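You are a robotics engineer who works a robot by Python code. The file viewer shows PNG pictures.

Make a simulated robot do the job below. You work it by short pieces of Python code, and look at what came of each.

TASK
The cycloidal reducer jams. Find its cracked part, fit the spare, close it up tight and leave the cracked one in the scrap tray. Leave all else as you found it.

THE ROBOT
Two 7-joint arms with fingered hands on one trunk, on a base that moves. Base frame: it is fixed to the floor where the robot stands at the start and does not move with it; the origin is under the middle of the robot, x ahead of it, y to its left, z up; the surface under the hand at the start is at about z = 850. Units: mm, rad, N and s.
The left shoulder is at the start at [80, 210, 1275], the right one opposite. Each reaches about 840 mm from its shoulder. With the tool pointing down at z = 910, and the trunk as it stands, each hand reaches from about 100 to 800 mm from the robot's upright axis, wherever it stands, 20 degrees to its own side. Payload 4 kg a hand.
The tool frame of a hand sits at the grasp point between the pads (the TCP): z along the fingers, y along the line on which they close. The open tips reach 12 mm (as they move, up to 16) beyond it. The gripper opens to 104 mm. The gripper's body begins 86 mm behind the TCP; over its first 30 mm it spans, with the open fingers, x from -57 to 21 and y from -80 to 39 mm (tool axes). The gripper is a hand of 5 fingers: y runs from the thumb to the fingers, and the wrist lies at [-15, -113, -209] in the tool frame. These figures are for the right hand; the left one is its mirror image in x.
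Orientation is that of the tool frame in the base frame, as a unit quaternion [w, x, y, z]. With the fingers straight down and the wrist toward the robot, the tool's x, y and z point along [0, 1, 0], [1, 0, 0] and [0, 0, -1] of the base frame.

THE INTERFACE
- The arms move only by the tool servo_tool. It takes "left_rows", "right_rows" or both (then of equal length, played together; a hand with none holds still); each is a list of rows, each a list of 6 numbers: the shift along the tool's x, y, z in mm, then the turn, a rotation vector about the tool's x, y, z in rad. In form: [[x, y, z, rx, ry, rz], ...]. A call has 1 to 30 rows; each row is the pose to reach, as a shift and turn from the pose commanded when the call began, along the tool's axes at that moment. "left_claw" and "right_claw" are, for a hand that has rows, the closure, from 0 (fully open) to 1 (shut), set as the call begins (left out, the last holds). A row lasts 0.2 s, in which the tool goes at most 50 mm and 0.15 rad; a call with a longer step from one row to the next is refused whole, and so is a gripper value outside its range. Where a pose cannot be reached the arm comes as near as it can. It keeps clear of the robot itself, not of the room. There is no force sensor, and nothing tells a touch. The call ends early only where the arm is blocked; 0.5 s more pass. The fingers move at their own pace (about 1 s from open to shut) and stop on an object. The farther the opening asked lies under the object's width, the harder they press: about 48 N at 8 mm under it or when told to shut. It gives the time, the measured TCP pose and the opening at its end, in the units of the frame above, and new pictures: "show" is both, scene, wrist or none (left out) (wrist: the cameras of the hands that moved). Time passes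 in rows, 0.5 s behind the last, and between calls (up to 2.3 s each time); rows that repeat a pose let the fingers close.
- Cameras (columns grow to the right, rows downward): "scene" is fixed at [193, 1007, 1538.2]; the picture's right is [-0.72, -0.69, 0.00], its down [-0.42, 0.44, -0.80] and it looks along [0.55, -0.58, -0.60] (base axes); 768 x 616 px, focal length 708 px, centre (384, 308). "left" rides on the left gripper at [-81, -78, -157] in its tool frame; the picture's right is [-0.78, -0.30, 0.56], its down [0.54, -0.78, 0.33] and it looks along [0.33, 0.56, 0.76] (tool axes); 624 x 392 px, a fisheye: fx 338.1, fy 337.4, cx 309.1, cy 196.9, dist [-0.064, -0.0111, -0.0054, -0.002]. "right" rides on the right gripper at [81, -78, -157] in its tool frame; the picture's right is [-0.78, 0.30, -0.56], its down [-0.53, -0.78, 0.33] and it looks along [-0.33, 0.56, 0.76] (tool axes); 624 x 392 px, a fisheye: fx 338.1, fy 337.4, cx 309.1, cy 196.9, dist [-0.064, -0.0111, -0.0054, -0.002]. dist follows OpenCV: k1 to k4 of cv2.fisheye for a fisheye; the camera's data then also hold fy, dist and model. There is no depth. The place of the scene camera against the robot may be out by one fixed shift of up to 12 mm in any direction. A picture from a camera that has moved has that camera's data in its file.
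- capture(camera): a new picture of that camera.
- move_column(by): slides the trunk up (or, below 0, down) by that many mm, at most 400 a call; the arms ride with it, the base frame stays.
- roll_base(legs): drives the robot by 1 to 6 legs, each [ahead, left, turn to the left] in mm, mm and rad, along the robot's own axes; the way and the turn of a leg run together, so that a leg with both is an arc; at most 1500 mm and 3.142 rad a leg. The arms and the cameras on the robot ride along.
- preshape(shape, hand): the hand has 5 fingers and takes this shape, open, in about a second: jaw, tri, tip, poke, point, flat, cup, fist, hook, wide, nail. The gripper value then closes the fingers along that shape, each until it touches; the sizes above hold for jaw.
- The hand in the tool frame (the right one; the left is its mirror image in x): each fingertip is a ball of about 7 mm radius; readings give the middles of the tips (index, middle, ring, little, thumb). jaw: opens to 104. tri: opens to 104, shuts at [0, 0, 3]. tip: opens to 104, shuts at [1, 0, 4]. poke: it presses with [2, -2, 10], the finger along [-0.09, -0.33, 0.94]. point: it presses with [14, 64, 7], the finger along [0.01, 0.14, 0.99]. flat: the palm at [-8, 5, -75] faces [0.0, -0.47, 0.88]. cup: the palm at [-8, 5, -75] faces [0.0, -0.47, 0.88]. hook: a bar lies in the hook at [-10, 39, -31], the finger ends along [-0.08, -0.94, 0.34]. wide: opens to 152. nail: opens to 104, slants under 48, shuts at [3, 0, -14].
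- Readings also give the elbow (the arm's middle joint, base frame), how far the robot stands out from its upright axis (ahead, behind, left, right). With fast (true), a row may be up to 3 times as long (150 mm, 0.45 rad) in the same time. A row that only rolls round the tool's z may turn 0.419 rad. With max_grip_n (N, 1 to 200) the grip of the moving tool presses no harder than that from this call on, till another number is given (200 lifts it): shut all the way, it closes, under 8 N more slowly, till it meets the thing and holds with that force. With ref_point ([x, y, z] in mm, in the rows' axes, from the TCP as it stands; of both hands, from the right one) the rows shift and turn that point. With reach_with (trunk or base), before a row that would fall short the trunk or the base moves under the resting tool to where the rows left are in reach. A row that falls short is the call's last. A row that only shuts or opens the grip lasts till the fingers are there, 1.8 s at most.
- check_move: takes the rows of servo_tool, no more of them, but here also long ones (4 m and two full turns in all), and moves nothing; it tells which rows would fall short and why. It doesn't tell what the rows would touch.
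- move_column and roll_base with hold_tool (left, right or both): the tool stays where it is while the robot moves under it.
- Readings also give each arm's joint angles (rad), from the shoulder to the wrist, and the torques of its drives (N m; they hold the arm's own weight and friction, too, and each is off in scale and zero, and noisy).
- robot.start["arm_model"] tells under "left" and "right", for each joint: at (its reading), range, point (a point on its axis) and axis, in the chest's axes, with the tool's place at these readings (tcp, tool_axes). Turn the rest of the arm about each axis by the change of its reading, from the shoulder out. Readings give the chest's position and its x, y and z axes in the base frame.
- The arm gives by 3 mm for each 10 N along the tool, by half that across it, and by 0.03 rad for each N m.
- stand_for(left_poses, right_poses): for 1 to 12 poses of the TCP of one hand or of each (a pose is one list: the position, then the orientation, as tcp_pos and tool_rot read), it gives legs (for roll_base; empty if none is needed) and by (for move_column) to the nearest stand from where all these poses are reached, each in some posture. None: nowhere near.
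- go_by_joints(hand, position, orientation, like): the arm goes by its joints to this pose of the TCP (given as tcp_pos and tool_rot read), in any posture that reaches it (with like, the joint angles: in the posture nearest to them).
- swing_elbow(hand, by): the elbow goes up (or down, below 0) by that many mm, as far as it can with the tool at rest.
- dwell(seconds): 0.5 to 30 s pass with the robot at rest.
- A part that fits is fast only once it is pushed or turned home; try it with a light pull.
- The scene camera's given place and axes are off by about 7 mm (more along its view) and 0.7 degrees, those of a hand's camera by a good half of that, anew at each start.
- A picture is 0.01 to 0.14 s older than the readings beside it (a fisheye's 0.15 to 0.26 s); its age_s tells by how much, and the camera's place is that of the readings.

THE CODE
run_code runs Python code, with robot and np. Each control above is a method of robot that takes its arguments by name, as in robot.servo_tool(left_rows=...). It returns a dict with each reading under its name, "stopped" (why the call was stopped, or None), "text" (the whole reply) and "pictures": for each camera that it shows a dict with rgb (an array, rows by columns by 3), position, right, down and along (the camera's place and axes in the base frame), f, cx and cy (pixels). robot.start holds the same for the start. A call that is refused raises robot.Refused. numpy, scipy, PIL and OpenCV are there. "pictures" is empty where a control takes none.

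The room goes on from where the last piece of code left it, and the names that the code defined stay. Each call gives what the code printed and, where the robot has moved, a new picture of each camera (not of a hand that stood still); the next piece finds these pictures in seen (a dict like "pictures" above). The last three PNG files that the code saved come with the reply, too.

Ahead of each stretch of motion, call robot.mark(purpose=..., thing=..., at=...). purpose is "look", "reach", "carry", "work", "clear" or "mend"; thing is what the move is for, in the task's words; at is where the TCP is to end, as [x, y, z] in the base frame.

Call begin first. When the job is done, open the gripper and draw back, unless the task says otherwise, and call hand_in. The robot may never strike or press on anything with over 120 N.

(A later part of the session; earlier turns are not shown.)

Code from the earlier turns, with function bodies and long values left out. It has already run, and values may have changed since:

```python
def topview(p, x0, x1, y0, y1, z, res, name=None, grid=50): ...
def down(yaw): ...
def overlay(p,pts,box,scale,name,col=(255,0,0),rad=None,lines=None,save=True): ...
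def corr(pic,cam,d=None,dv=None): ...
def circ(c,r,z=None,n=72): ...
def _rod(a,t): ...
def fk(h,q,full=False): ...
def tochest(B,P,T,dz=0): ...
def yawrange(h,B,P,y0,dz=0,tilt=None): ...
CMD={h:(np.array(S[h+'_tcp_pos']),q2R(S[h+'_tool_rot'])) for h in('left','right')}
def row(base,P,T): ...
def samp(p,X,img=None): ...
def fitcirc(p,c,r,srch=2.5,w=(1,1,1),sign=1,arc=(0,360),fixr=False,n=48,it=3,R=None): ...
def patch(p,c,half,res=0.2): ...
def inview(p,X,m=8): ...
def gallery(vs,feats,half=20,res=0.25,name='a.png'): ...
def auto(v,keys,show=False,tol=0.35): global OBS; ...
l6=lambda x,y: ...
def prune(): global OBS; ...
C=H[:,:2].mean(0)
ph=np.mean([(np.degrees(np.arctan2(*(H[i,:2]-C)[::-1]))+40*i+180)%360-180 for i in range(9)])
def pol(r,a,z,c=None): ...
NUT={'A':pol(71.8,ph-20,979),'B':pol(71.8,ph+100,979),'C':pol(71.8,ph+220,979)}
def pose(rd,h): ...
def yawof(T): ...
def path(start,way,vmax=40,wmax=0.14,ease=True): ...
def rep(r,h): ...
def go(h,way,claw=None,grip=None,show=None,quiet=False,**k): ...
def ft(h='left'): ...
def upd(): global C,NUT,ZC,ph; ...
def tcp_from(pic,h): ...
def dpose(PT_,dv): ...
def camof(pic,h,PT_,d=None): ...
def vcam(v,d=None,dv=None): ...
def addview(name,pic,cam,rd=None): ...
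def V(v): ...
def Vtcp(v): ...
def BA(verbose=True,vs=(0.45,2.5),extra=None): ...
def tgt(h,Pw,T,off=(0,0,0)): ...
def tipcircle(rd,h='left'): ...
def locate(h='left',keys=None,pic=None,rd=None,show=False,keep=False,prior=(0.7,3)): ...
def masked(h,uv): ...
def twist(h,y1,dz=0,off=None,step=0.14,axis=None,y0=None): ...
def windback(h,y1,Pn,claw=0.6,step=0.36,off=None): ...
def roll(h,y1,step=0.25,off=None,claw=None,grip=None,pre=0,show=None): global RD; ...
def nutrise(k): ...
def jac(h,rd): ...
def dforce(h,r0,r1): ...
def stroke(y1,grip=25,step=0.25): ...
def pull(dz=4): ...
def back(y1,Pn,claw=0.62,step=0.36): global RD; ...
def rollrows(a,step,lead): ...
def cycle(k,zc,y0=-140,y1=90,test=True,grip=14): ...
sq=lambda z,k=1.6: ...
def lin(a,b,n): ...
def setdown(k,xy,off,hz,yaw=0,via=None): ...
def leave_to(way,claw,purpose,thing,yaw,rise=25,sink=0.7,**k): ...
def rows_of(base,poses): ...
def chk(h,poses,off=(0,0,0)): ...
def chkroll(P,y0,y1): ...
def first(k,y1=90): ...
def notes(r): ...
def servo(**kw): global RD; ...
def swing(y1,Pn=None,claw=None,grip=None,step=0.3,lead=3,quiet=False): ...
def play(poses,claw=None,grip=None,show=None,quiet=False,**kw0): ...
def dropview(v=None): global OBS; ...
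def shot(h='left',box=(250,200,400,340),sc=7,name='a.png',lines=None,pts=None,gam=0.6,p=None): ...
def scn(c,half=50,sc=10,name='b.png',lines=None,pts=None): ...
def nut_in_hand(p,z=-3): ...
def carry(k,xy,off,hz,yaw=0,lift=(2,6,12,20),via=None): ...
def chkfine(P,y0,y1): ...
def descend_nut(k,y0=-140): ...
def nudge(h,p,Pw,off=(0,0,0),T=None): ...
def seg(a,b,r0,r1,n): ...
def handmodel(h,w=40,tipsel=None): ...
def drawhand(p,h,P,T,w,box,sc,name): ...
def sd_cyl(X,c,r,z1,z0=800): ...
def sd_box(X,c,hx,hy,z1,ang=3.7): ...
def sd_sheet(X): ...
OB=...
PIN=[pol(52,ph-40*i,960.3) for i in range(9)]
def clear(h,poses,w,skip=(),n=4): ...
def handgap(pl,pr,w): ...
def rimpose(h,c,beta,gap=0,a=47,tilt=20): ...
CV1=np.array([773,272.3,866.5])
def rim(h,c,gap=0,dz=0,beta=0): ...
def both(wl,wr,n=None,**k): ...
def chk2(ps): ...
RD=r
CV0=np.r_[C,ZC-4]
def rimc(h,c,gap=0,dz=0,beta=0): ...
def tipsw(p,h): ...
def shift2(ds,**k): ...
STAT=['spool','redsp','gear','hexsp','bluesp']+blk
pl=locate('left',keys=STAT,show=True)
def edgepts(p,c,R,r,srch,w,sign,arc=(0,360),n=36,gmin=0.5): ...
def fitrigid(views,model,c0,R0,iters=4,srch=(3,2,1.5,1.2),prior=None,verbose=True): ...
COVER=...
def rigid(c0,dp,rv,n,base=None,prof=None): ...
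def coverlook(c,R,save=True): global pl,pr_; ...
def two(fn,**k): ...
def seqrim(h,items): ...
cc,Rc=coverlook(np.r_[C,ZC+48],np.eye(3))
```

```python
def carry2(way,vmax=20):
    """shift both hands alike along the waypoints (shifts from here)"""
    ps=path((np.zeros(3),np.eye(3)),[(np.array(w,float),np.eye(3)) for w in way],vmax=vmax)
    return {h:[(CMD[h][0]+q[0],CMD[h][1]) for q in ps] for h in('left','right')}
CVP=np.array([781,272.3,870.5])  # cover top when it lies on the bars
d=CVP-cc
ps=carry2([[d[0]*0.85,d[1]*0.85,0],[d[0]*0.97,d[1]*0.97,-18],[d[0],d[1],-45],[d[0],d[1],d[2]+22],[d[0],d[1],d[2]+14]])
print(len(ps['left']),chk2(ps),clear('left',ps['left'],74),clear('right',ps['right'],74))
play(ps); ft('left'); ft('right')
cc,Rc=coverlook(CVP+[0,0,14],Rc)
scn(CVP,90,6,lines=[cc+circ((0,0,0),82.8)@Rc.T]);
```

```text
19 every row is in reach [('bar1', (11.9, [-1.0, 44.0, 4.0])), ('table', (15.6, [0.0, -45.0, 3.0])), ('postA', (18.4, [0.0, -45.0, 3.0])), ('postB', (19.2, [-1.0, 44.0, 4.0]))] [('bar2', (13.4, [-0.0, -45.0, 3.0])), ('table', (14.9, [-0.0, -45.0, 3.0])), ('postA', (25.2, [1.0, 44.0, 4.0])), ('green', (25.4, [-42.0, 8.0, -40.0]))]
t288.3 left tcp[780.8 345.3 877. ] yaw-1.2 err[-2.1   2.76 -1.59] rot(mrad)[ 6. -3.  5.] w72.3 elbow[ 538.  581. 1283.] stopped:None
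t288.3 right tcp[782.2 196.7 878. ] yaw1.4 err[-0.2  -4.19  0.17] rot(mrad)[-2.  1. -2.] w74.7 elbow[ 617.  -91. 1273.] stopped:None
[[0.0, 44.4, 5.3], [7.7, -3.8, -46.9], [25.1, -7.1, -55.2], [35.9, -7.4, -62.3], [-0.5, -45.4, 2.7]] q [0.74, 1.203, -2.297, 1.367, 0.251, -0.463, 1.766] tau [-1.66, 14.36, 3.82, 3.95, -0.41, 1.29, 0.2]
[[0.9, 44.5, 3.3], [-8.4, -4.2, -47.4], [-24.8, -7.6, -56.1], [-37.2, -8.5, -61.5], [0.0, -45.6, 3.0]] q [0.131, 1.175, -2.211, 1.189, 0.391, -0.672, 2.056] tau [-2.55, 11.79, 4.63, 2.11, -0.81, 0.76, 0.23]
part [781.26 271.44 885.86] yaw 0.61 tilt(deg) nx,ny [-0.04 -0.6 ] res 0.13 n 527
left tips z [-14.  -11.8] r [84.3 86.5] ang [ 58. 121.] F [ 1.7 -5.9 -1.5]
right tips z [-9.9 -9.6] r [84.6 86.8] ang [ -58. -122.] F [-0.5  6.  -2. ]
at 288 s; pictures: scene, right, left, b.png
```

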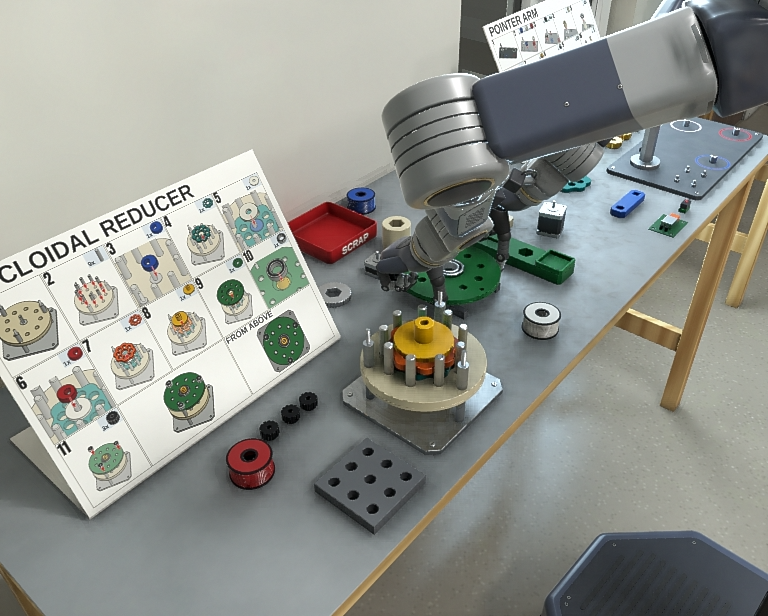

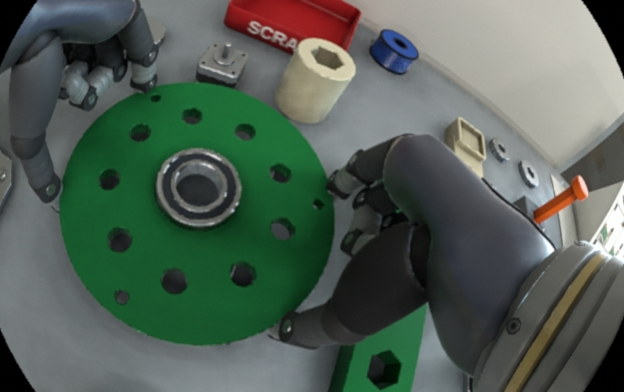

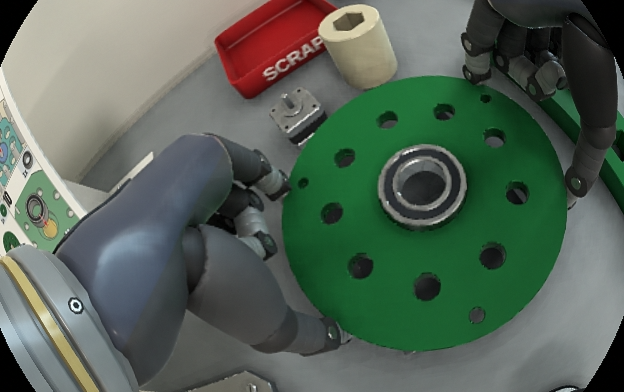

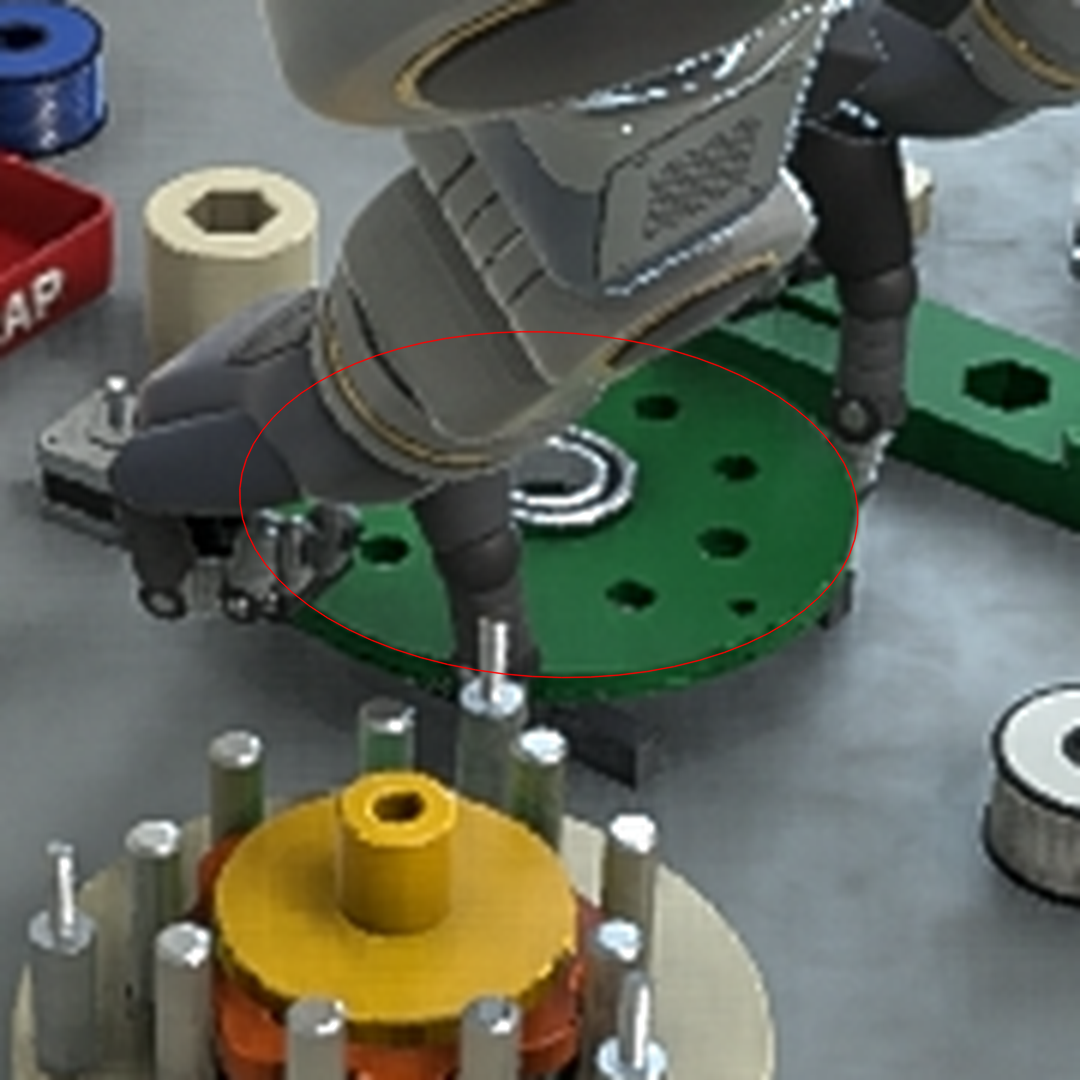

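```python
shift2([[0,0.3,-z] for z in(3,7,10.5,12.5,13.5)]); 
cc,Rc=coverlook(CVP+[0,0,1],Rc)
COVGRIP={h:CMD[h] for h in CMD}
robot.mark(purpose='clear',thing='cover on the rest bars',at=list(CMD['left'][0]+[0,14,30]))
sg={'left':1,'right':-1}
two(lambda h:[(CMD[h][0]+[0,sg[h]*y,z],CMD[h][1]) for y,z in((2,0),(5,0),(9,0.3),(13,1),(15,4),(15,12),(13,28))])
pl=locate('left',keys=STAT); pr_=locate('right',keys=STAT); cc,Rc=fitrigid([pl,pr_],COVER,CVP,Rc)
scn(CVP,90,6,lines=[cc+circ((0,0,0),82.8)@Rc.T]);
```

```text
t289.8 left tcp[782.2 345.5 864.7] yaw-1.0 err[-0.7   2.66 -0.39] rot(mrad)[ 6. -3.  8.] w77.1 elbow[ 539.  580. 1273.] stopped:None
t289.8 right tcp[783.6 198.1 863.9] yaw1.5 err[ 1.2  -3.09 -0.43] rot(mrad)[-3. -3.  1.] w76.1 elbow[ 611.  -86. 1263.] stopped:None
part [783.48 271.81 871.83] yaw 0.87 tilt(deg) nx,ny [-0.23  0.15] res 0.16 n 521
left tips z [-12.   -9.3] r [84.1 87.1] ang [ 58. 121.] F [ 0.4 -5.8 -0.6]
right tips z [-12.  -10.8] r [84.6 86.1] ang [ -59. -122.] F [-1.1  5.  -1.5]
t291.8 left tcp[783.5 354.5 893.3] yaw-1.4 err[ 0.6  -1.34  0.21] rot(mrad)[ 0. -1.  2.] w74.4 elbow[ 540.  589. 1299.] stopped:None
t291.8 right tcp[783.1 188.1 893.5] yaw1.5 err[ 0.7  -0.09  1.17] rot(mrad)[ 3. -0.  1.] w75.2 elbow[ 611. -113. 1274.] stopped:None
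part [782.98 271.55 872.49] yaw 1.71 tilt(deg) nx,ny [ 0.15 -0.2 ] res 0.11 n 545
at 292 s; pictures: scene, right, left, b.png
```

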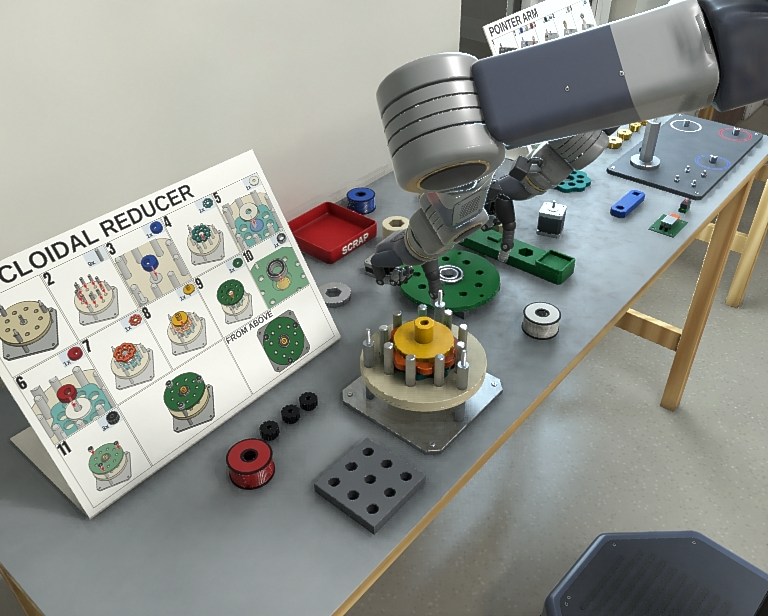

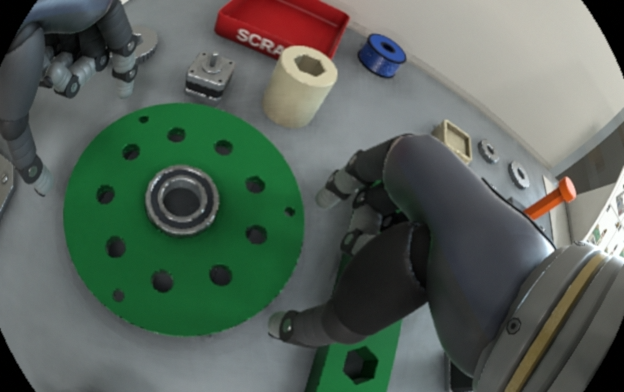

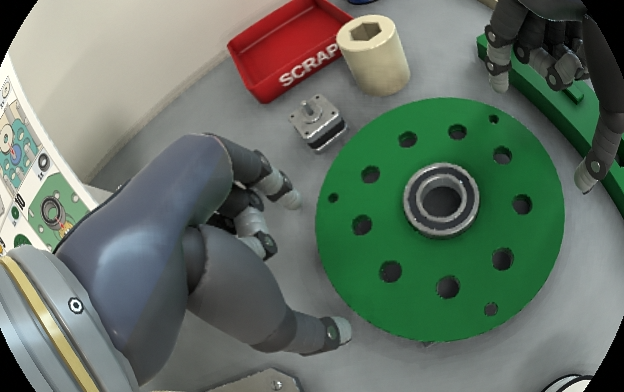

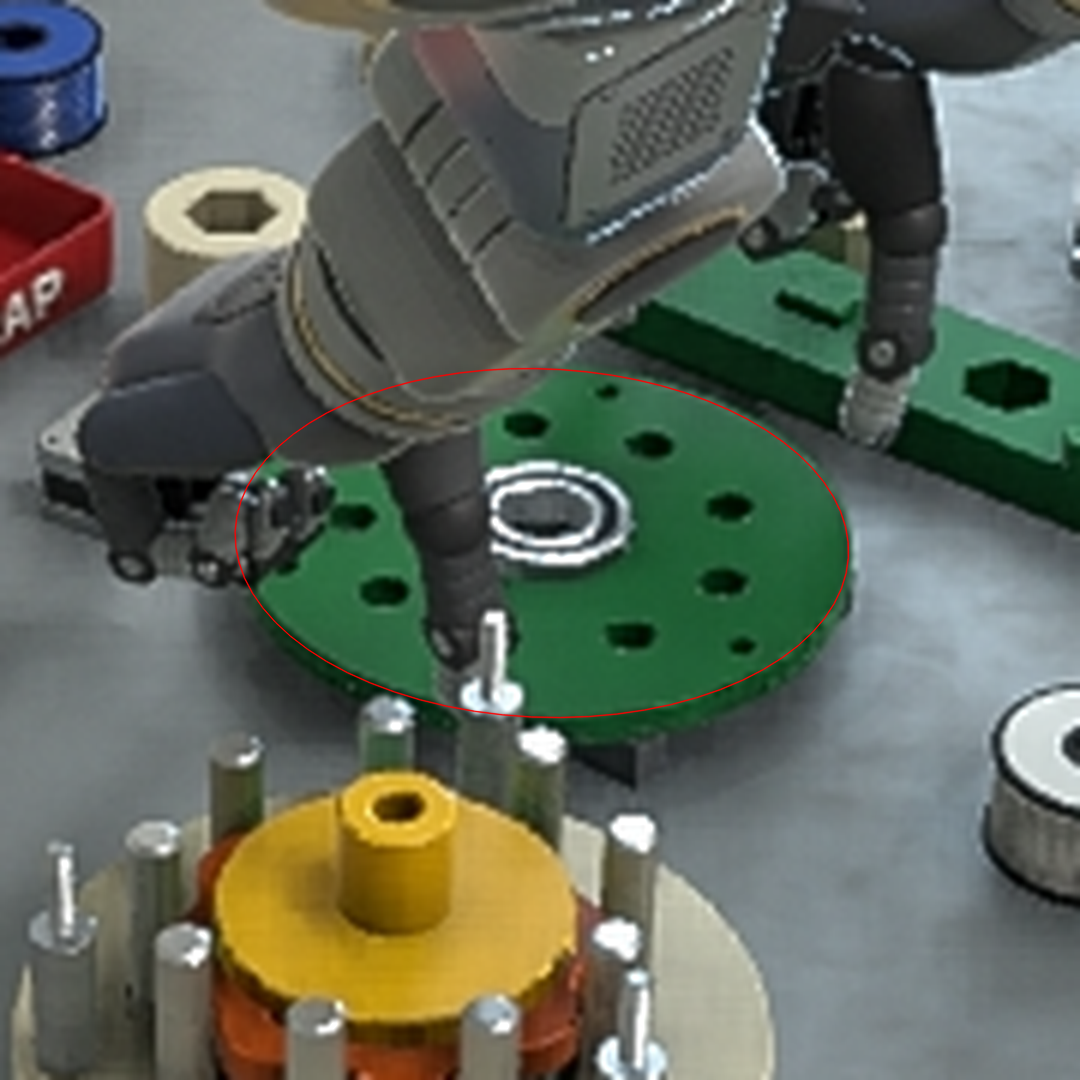

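```python
CVP=cc.copy(); RCV=Rc.copy()
OB['cover']=lambda X:np.minimum(sd_cyl(X,CVP,83,872.5),sd_cyl(X,CVP,24,879))
OB['motor']=lambda X:sd_cyl(X,(757,10),32,918); OB['opin']=lambda X:np.minimum(sd_cyl(X,(936,-36),12,965),sd_cyl(X,(936,-36),33,885)); OB['hub']=lambda X:sd_cyl(X,C,12.5,975.2)
SP=np.array([841,-175.5,860.5])
robot.mark(purpose='reach',thing='yellow carrier (left hand); spare disc (right hand)',at=list(np.r_[C,1000]))
wl=[(np.array([780,356,985]),CMD['left'][1]),(np.array([745,395,1010]),down(-8)),(np.r_[C+[3,-3],1008],down(-20)),(np.r_[C,998],down(-20))]
wr=[(np.array([785,178,975]),CMD['right'][1]),(np.array([815,-40,985]),down(4)),(SP+[0,8,85],down(6)),(SP+[0,0,55],down(6))]
ps=both(wl,wr); print(len(ps['left']),clear('left',ps['left'],50),clear('right',ps['right'],60))
for h in ps: ps[h].append(ps[h][-1])
play(ps,claw={'left':0.58,'right':0.55}); ft('left'); ft('right')
pl=locate('left',keys=STAT+['hub'],show=True); pr_=locate('right',keys=STAT,show=True)
shot(p=pl,box=(240,170,460,370),sc=6,name='a.png',gam=0.8); shot(p=pr_,box=(170,170,390,370),sc=6,name='b.png',gam=0.8); scn(np.r_[C,ZC-10],70,8,name='c.png');
```

```text
13 [('hub', (19.0, [0.0, -33.0, 3.0])), ('cover', (21.3, [0.0, -33.0, 3.0])), ('postA', (24.7, [0.0, -33.0, 3.0])), ('pins', (27.8, [0.0, -33.0, 3.0]))] [('cover', (28.5, [-0.0, -38.0, 3.0])), ('green', (39.3, [-0.0, -38.0, 3.0])), ('gpost', (46.1, [-45.0, 32.0, -42.0])), ('bar2', (48.4, [-0.0, -38.0, 3.0]))]
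t295.9 left tcp[648.8 484.  999.4] yaw-20.0 err[ 0.58 -0.42  1.4 ] rot(mrad)[-1.  2.  1.] w43.2 elbow[ 397.  668. 1437.] stopped:None
t295.9 right tcp[ 840.4 -175.3  916.1] yaw5.8 err[-0.6  0.2  0.6] rot(mrad)[-1.  1. -3.] w46.2 elbow[ 506. -282. 1318.] stopped:None
[[-0.6, 29.1, 4.6], [8.9, -4.1, -46.7], [25.1, -7.1, -55.2], [35.9, -7.4, -62.3], [0.8, -29.2, 2.9]] q [1.332, 1.71, -2.449, 1.93, 0.206, -0.185, 1.372] tau [0.22, 15.93, 2.71, 1.94, -0.03, 0.3, 0.04]
[[0.5, 30.2, 3.7], [-8.4, -4.2, -47.4], [-25.6, -6.9, -54.9], [-35.8, -8.2, -61.5], [0.9, -30.8, 3.4]] q [0.915, 1.318, -2.204, 1.11, 1.239, -0.274, 0.489] tau [-0.05, 13.42, 3.26, -0.04, -0.09, 0.51, 0.04]
loc 4 feat, res 0.12 dv [-0.1 -0.7  0.2  0.8  0.4 -1.5] tcp [648.12 484.11 999.2 ] yaw -19.9 z [-0. -0. -1.]
no features
at 296 s; pictures: scene, right, left, a.png, b.png, c.png
```

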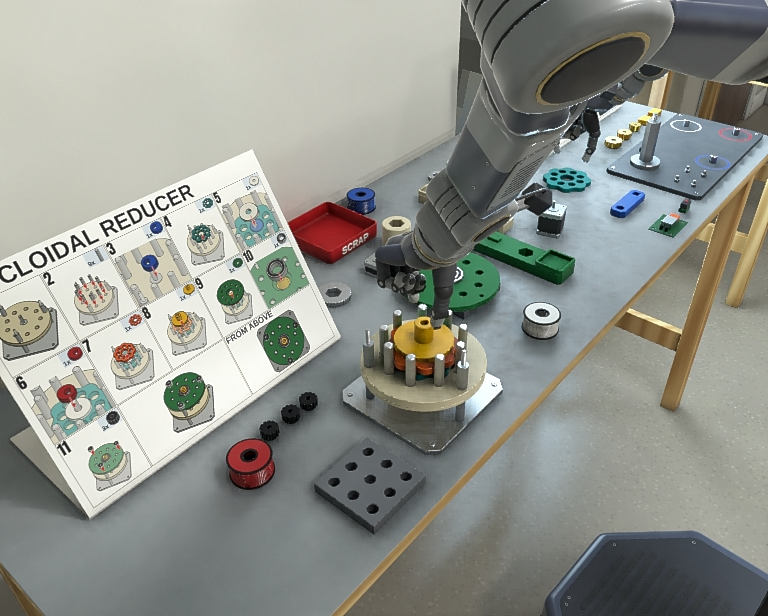

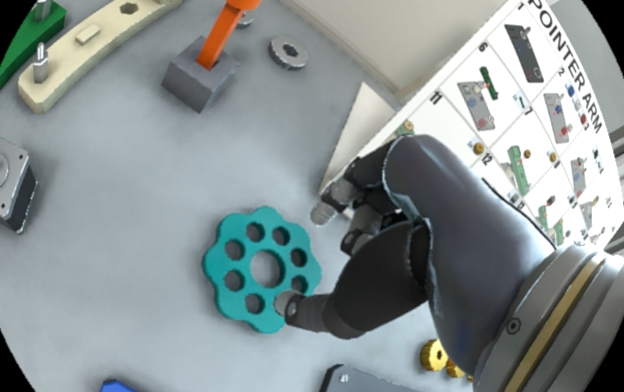

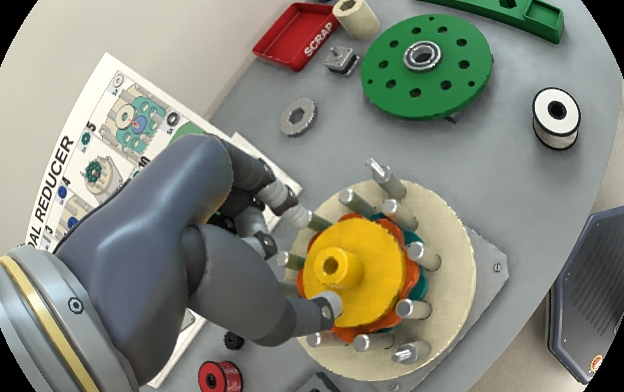

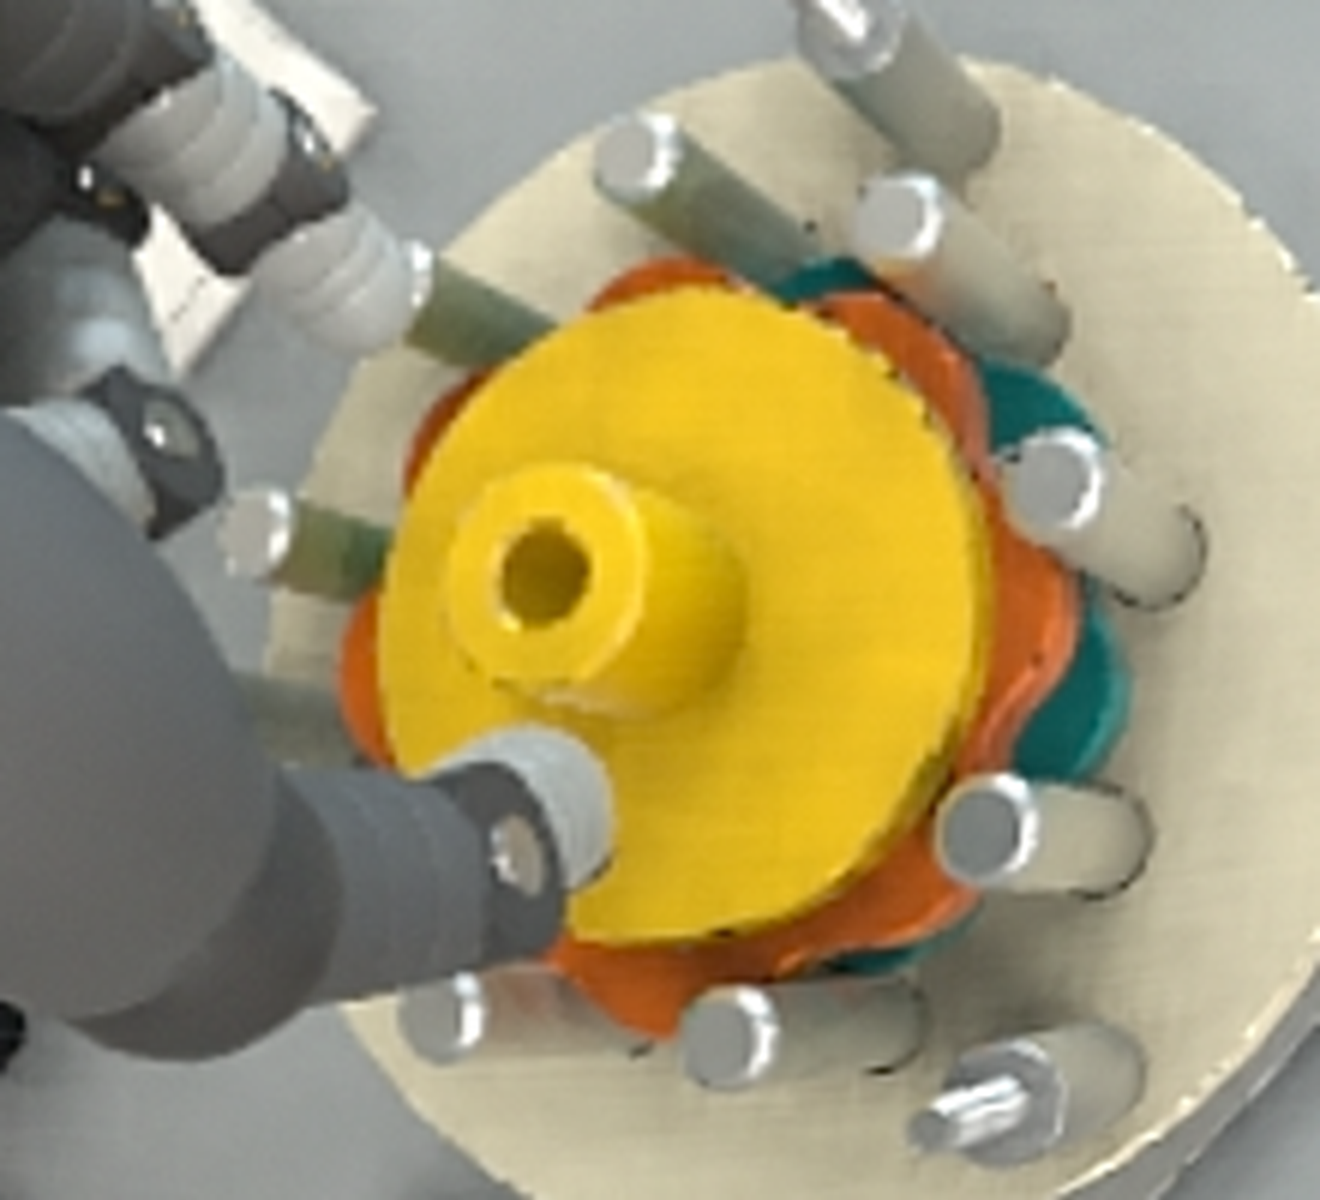

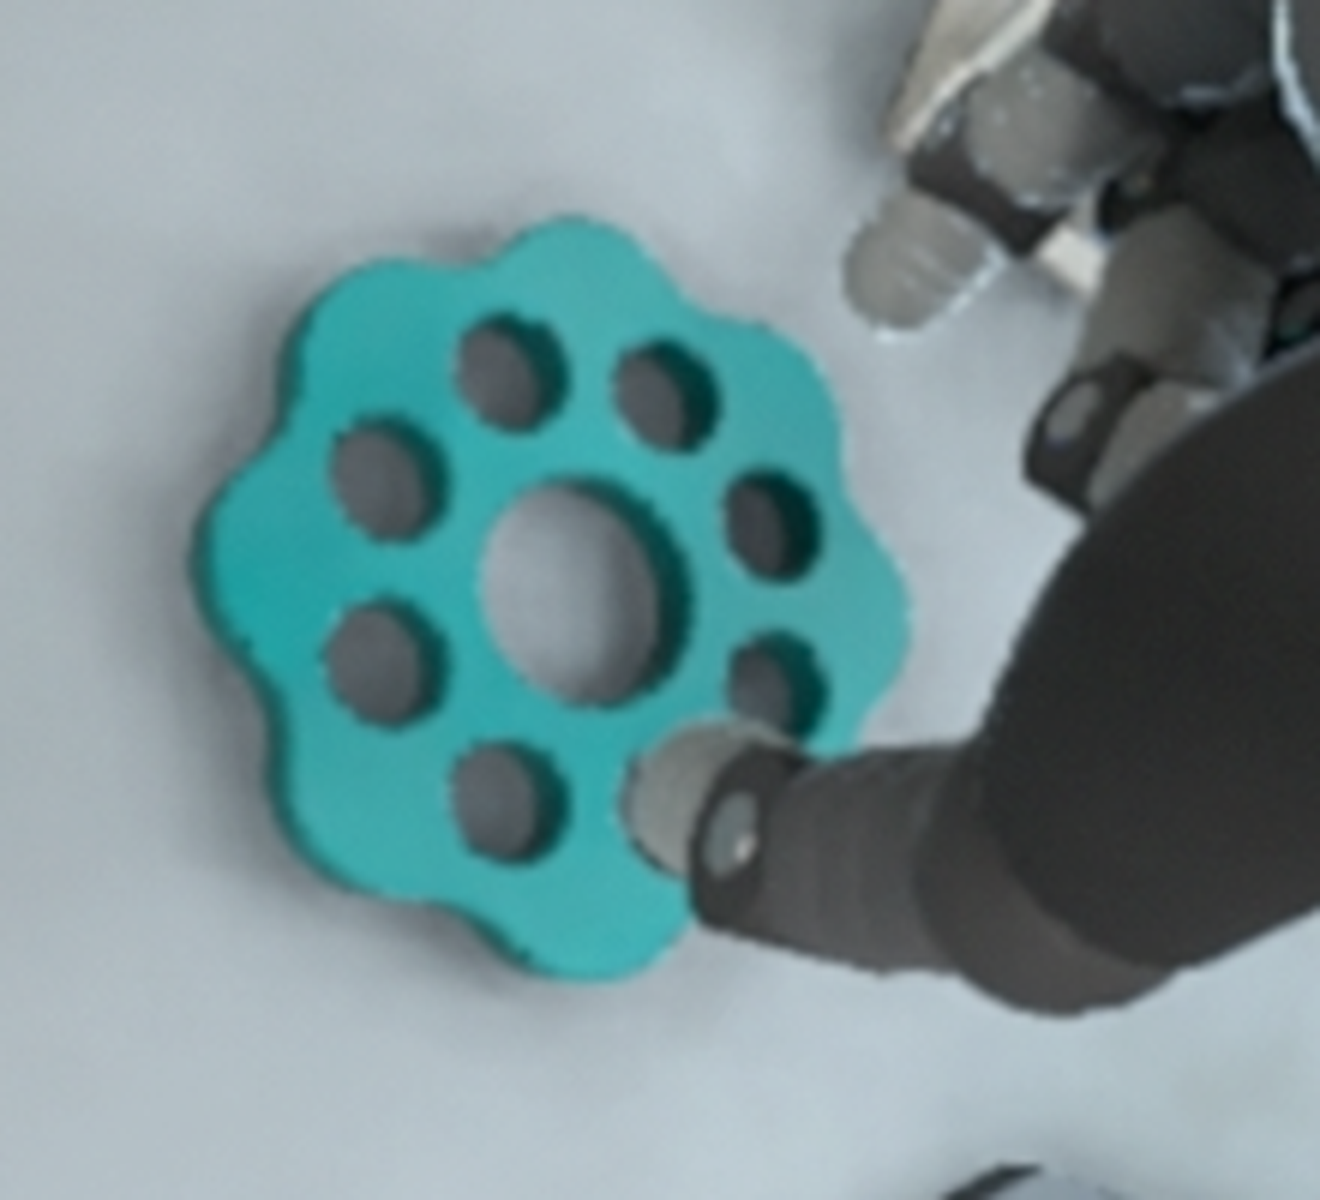

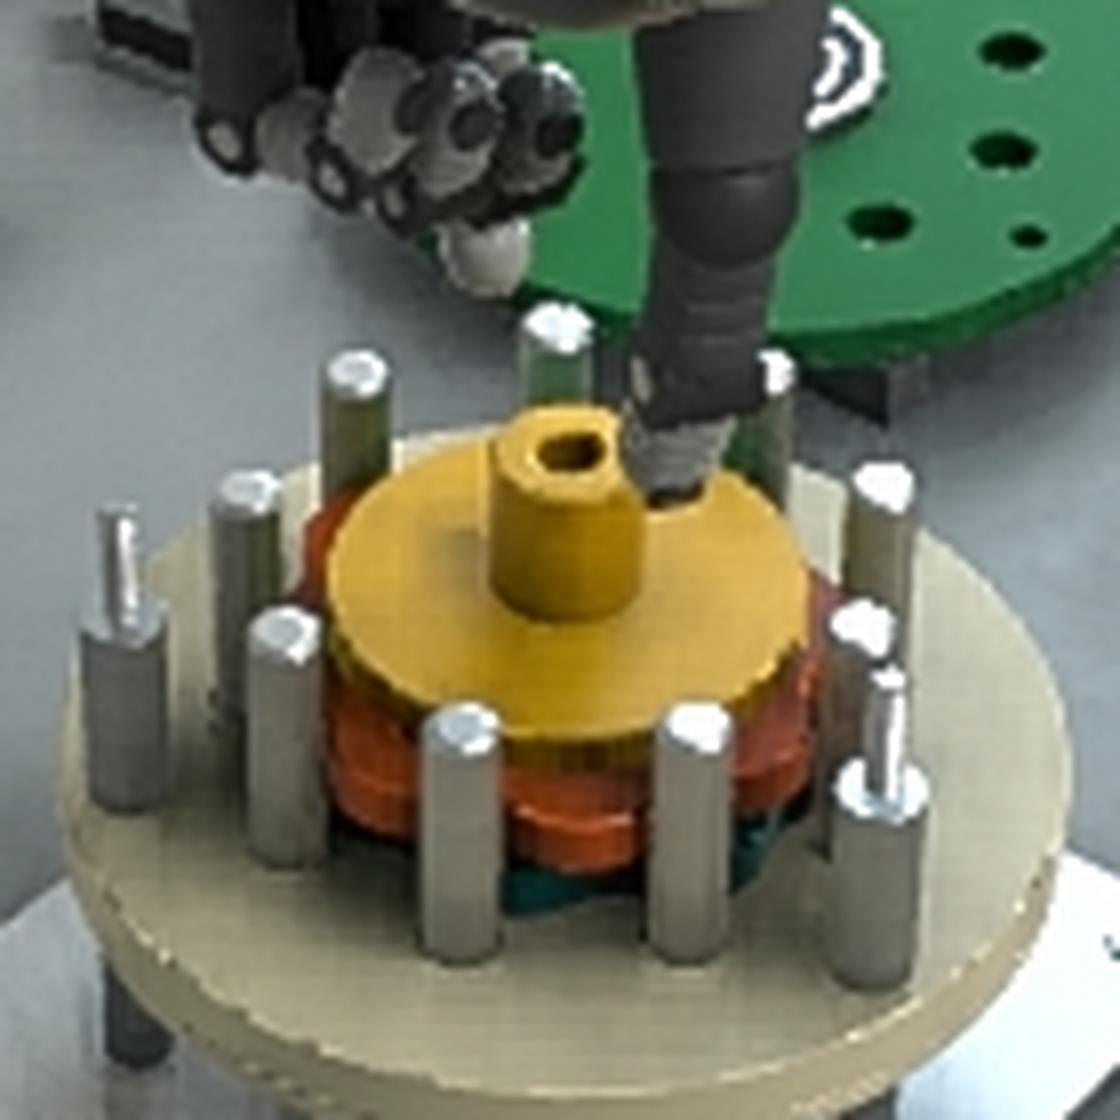

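```python
ps_=corr(robot.capture(camera='scene')['pictures']['scene'],'scene')
TW=(-1,0.5,0.5)
for z in(857.5,859,860.5):
    a=fitcirc(pr_,np.r_[SP[:2],z],14,srch=4,w=(-1,1,0.6))[0:2]; b=fitcirc(V('s0'),np.r_[SP[:2],z],14,srch=4,w=(-1,1,0.6))[0:2]; print(z,a,b)
z=859; c0=fitcirc(pr_,np.r_[SP[:2],z],14,srch=4,w=(-1,1,0.6))[0]
Hs=[]
for k in range(8):
    c,r,e=fitcirc(pr_,pol(28.5,6+45*k,z,c0),7.8,srch=3,w=(-1,1,0.6)); d=c-c0; print(k,round(np.hypot(*d[:2]),2),round(np.degrees(np.arctan2(d[1],d[0]))%45,1),round(r,2),round(e,2))
topview(pr_,c0[0]-60,c0[0]+60,c0[1]-60,c0[1]+60,z,0.11,'a.png',grid=10)
for z in(946,948,950):
    print('flange',z,fitcirc(pl,np.r_[C,z],38,srch=3,w=(0,-1,0.3),arc=(-60,60)),fitcirc(ps_,np.r_[C,z],38,srch=3,w=(-1,-1,1),arc=(-100,0)))
L=[circ(q,r,z) for q in PIN for r,z in((4.5,960.3),(6,958.8),(6,917))]+[circ(C,38,948),circ(C,38,940),circ(C,83,917)]+[circ(n,r,z) for n in NUT.values() for r,z in((7,954),(2.5,974),(7,917))]
overlay(pl,None,(270,150,480,380),6,'b.png',lines=L); overlay(ps_,None,(354,290,494,410),9,'c.png',lines=L);
```

```text
857.5 (array([ 842.78, -177.51,  857.5 ]), np.float64(14.607441993039682)) (array([ 844.43, -180.2 ,  857.5 ]), np.float64(13.725552849633454))
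859 (array([ 842.15, -176.98,  859.  ]), np.float64(14.506466712084306)) (array([ 843.24, -178.03,  859.  ]), np.float64(13.777297034737074))
860.5 (array([ 841.51, -176.44,  860.5 ]), np.float64(14.405516431494943)) (array([ 841.89, -175.54,  860.5 ]), np.float64(13.75517214041967))
0 28.57 5.9 7.6 0.14
1 28.29 6.2 7.65 0.13
2 28.51 6.4 7.71 0.07
3 28.41 6.8 7.69 0.09
4 28.54 7.0 7.66 0.12
5 29.18 10.8 9.6 0.05
6 28.65 7.7 7.52 0.12
7 28.72 6.3 7.55 0.09
flange 946 (array([650.1 , 485.59, 946.  ]), np.float64(39.33502386688601), np.float64(0.11548807144416975)) (array([649.65, 480.33, 946.  ]), np.float64(37.7035737986738), np.float64(0.13534896088271559))
flange 948 (array([649.11, 485.09, 948.  ]), np.float64(38.95816596201667), np.float64(0.11277270950257486)) (array([653.62, 474.69, 948.  ]), np.float64(31.130727963618234), np.float64(0.14426270388444928))
flange 950 (array([648.12, 484.59, 950.  ]), np.float64(38.58384330770007), np.float64(0.1114019249838034)) (array([661.01, 468.65, 950.  ]), np.float64(22.720519372599473), np.float64(0.24173308004313804))
at 296 s; pictures: a.png, b.png, c.png
```

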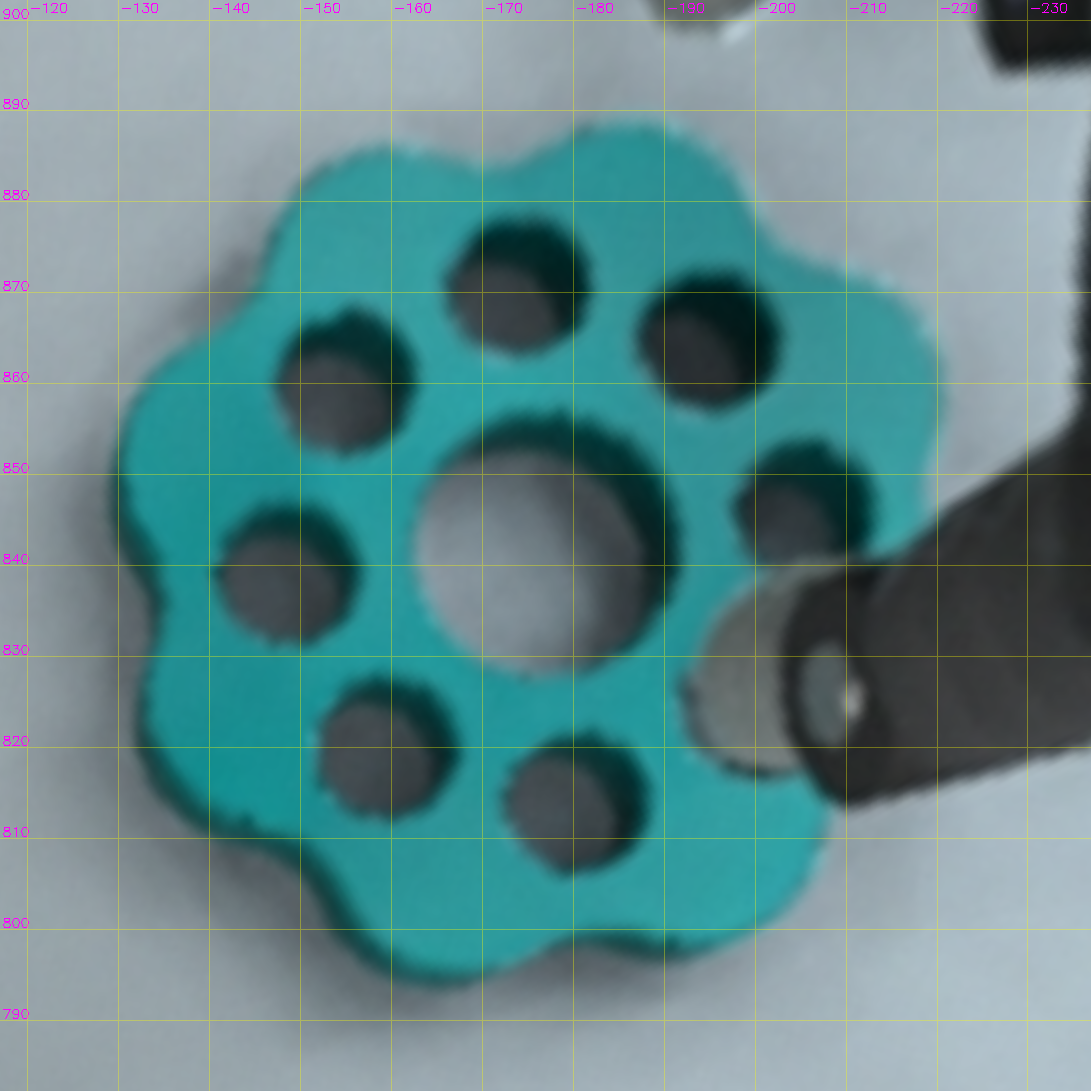

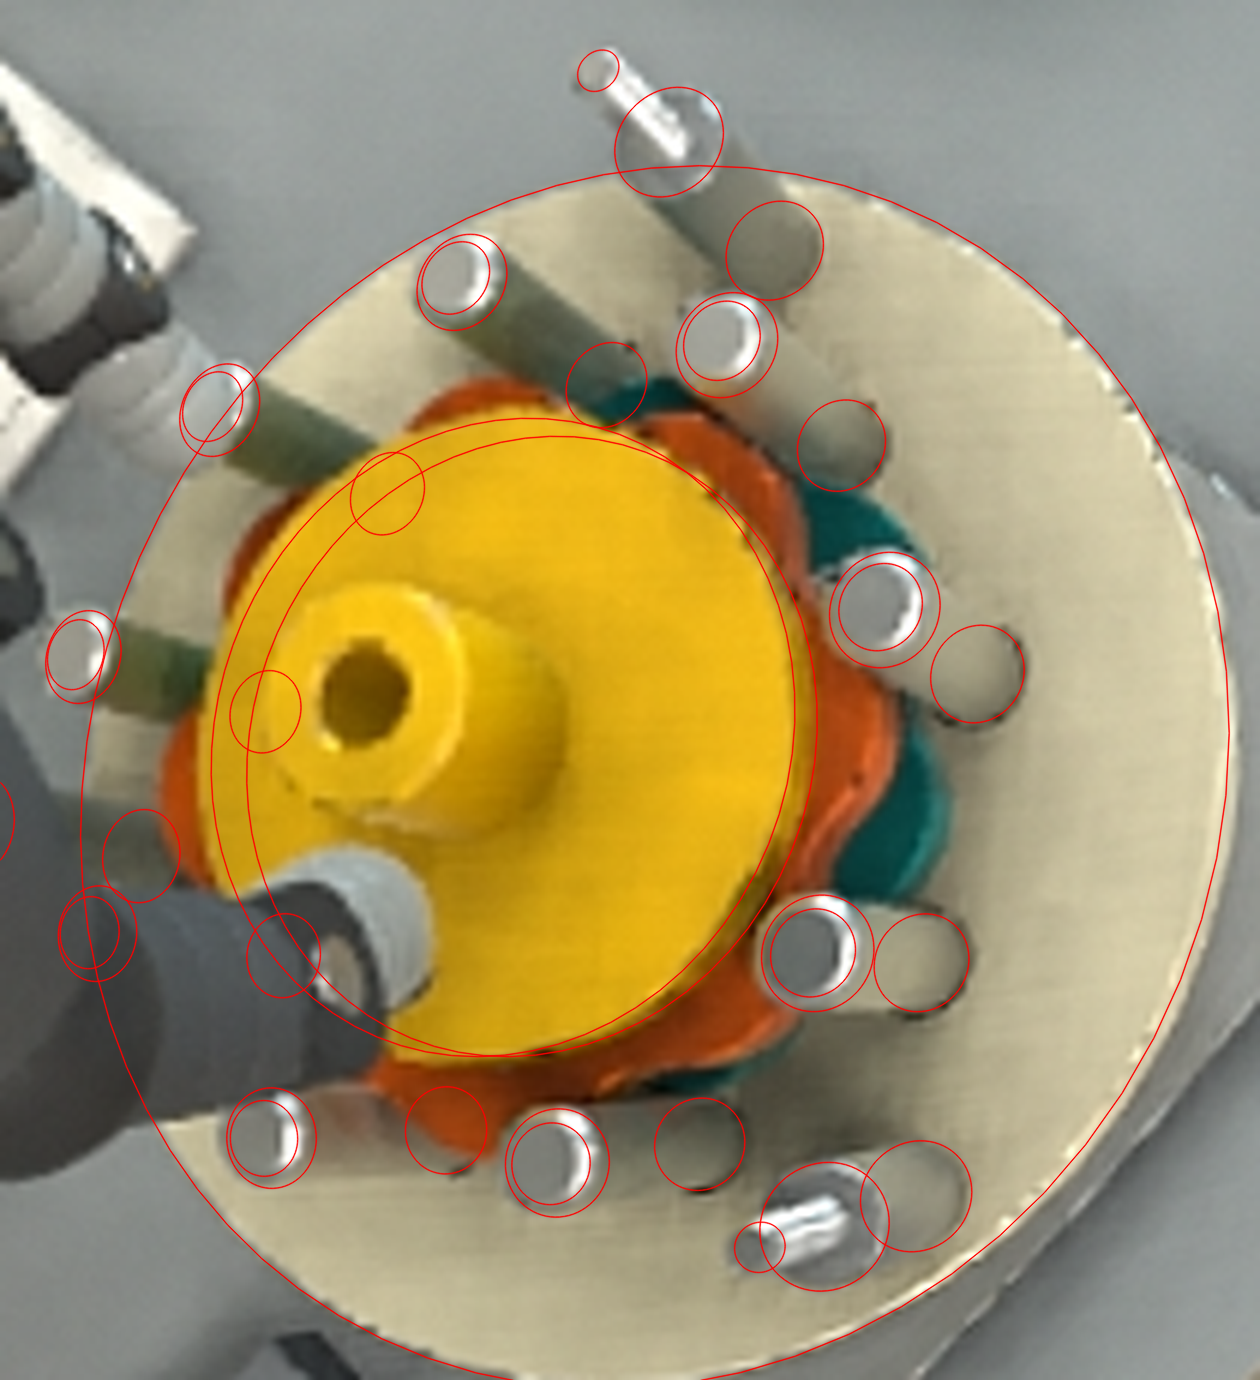

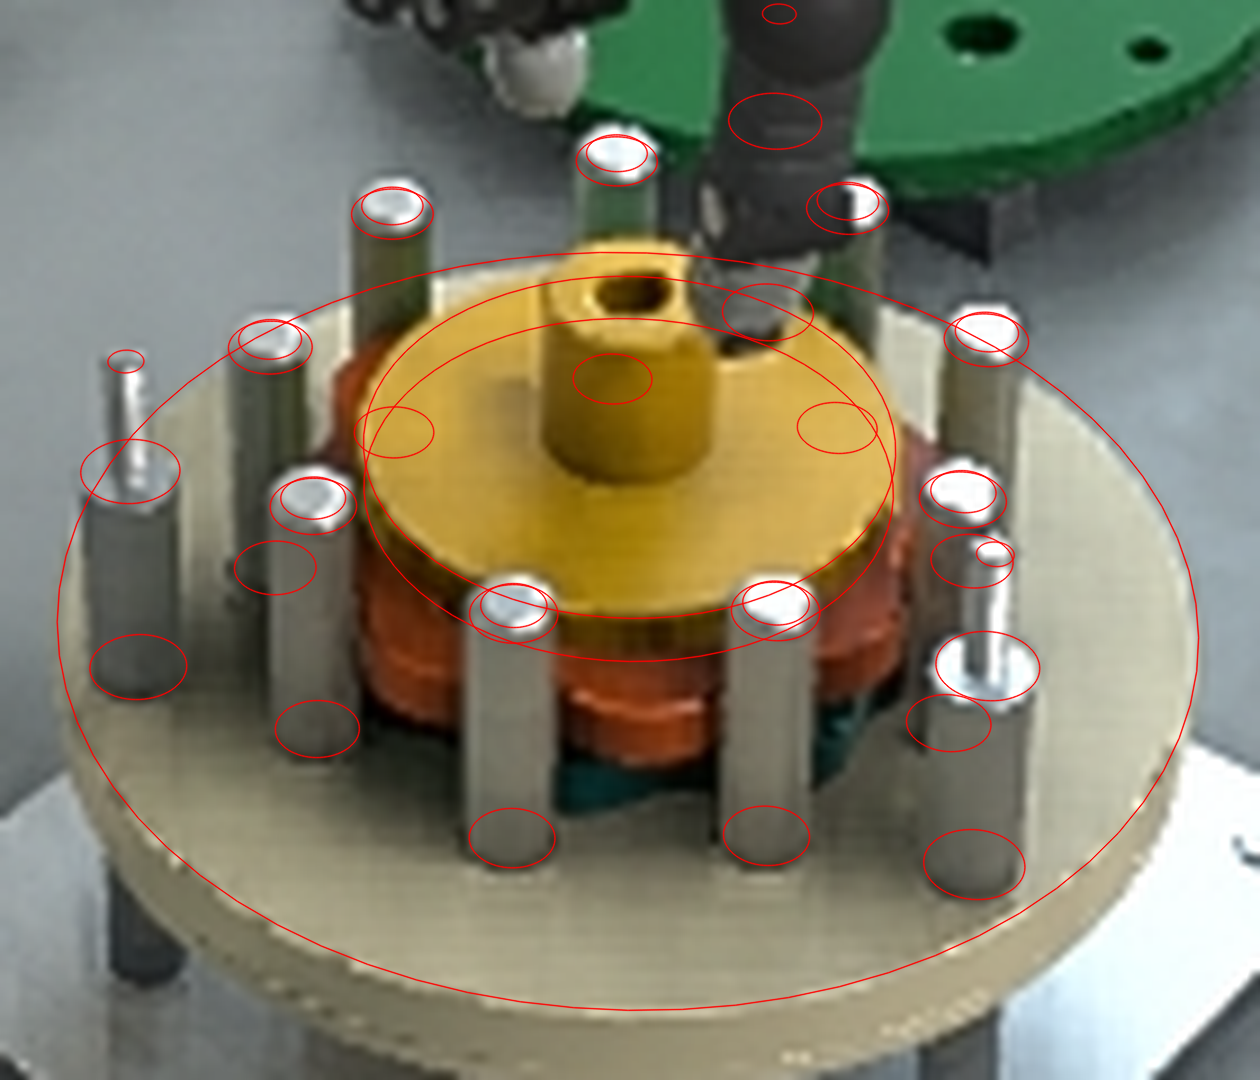

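```python
PIN=[pol(52,ph-40*i,960.7) for i in range(9)]
OB['pins']=lambda X:np.min([sd_cyl(X,q,6,960.7) for q in PIN],0)
PIC={'carrier_l':pl,'carrier_s':ps_,'spare_r':pr_}
g=nudge('left',pl,np.r_[C,968.5],(0,-0.3,0))
play({'left':path(CMD['left'],[g],vmax=12)},quiet=True)
play({'left':[g]},claw=1.0,grip=10); ft(); r0=RD
robot.mark(purpose='carry',thing='yellow carrier to the table',at=[600,790,900])
play({'left':[(g[0]+[0,0,z],g[1]) for z in(1,3,7,13,20,28,38,48,54,55)]}); ft(); print(dforce('left',r0,RD))
pl=locate('left',keys=STAT,show=True)
shot(p=pl,box=(240,170,460,370),sc=6,name='a.png',gam=0.8); ps_=scn(np.r_[C,ZC+5],70,8,name='c.png');
```

```text
t299.0 left tcp[650.3 489.3 970.1] yaw-19.5 err[1.7  4.66 2.8 ] rot(mrad)[ 4. -2.  8.] w17.6 elbow[ 394.  676. 1404.] stopped:None
[[-1.1, 10.3, 3.7], [9.2, -3.1, -52.3], [25.3, -7.6, -61.3], [35.5, -7.0, -66.3], [1.6, -12.5, 0.5]] q [1.346, 1.599, -2.463, 1.857, 0.161, -0.201, 1.333] tau [-1.18, 10.73, 1.11, 4.57, 0.41, 1.26, 0.24]
t301.6 left tcp[ 650.   485.2 1023.2] yaw-19.8 err[1.4  0.56 0.9 ] rot(mrad)[-1.  2.  4.] w0.0 elbow[ 396.  664. 1461.] stopped:None
[[-6.7, 2.1, 4.0], [7.8, -4.1, -52.9], [24.8, -7.8, -60.0], [35.5, -7.0, -66.3], [-0.2, -4.2, 2.7]] q [1.332, 1.803, -2.431, 1.974, 0.267, -0.159, 1.374] tau [-0.29, 14.26, 2.41, 0.82, -0.11, 0.27, 0.04]
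[3.8  5.13 4.22]
loc 4 feat, res 0.14 dv [-0.3 -2.   0.2  1.  -0.8  2.2] tcp [ 648.    485.58 1022.98] yaw -19.9 z [-0. -0. -1.]
at 302 s; pictures: scene, left, a.png, c.png
```

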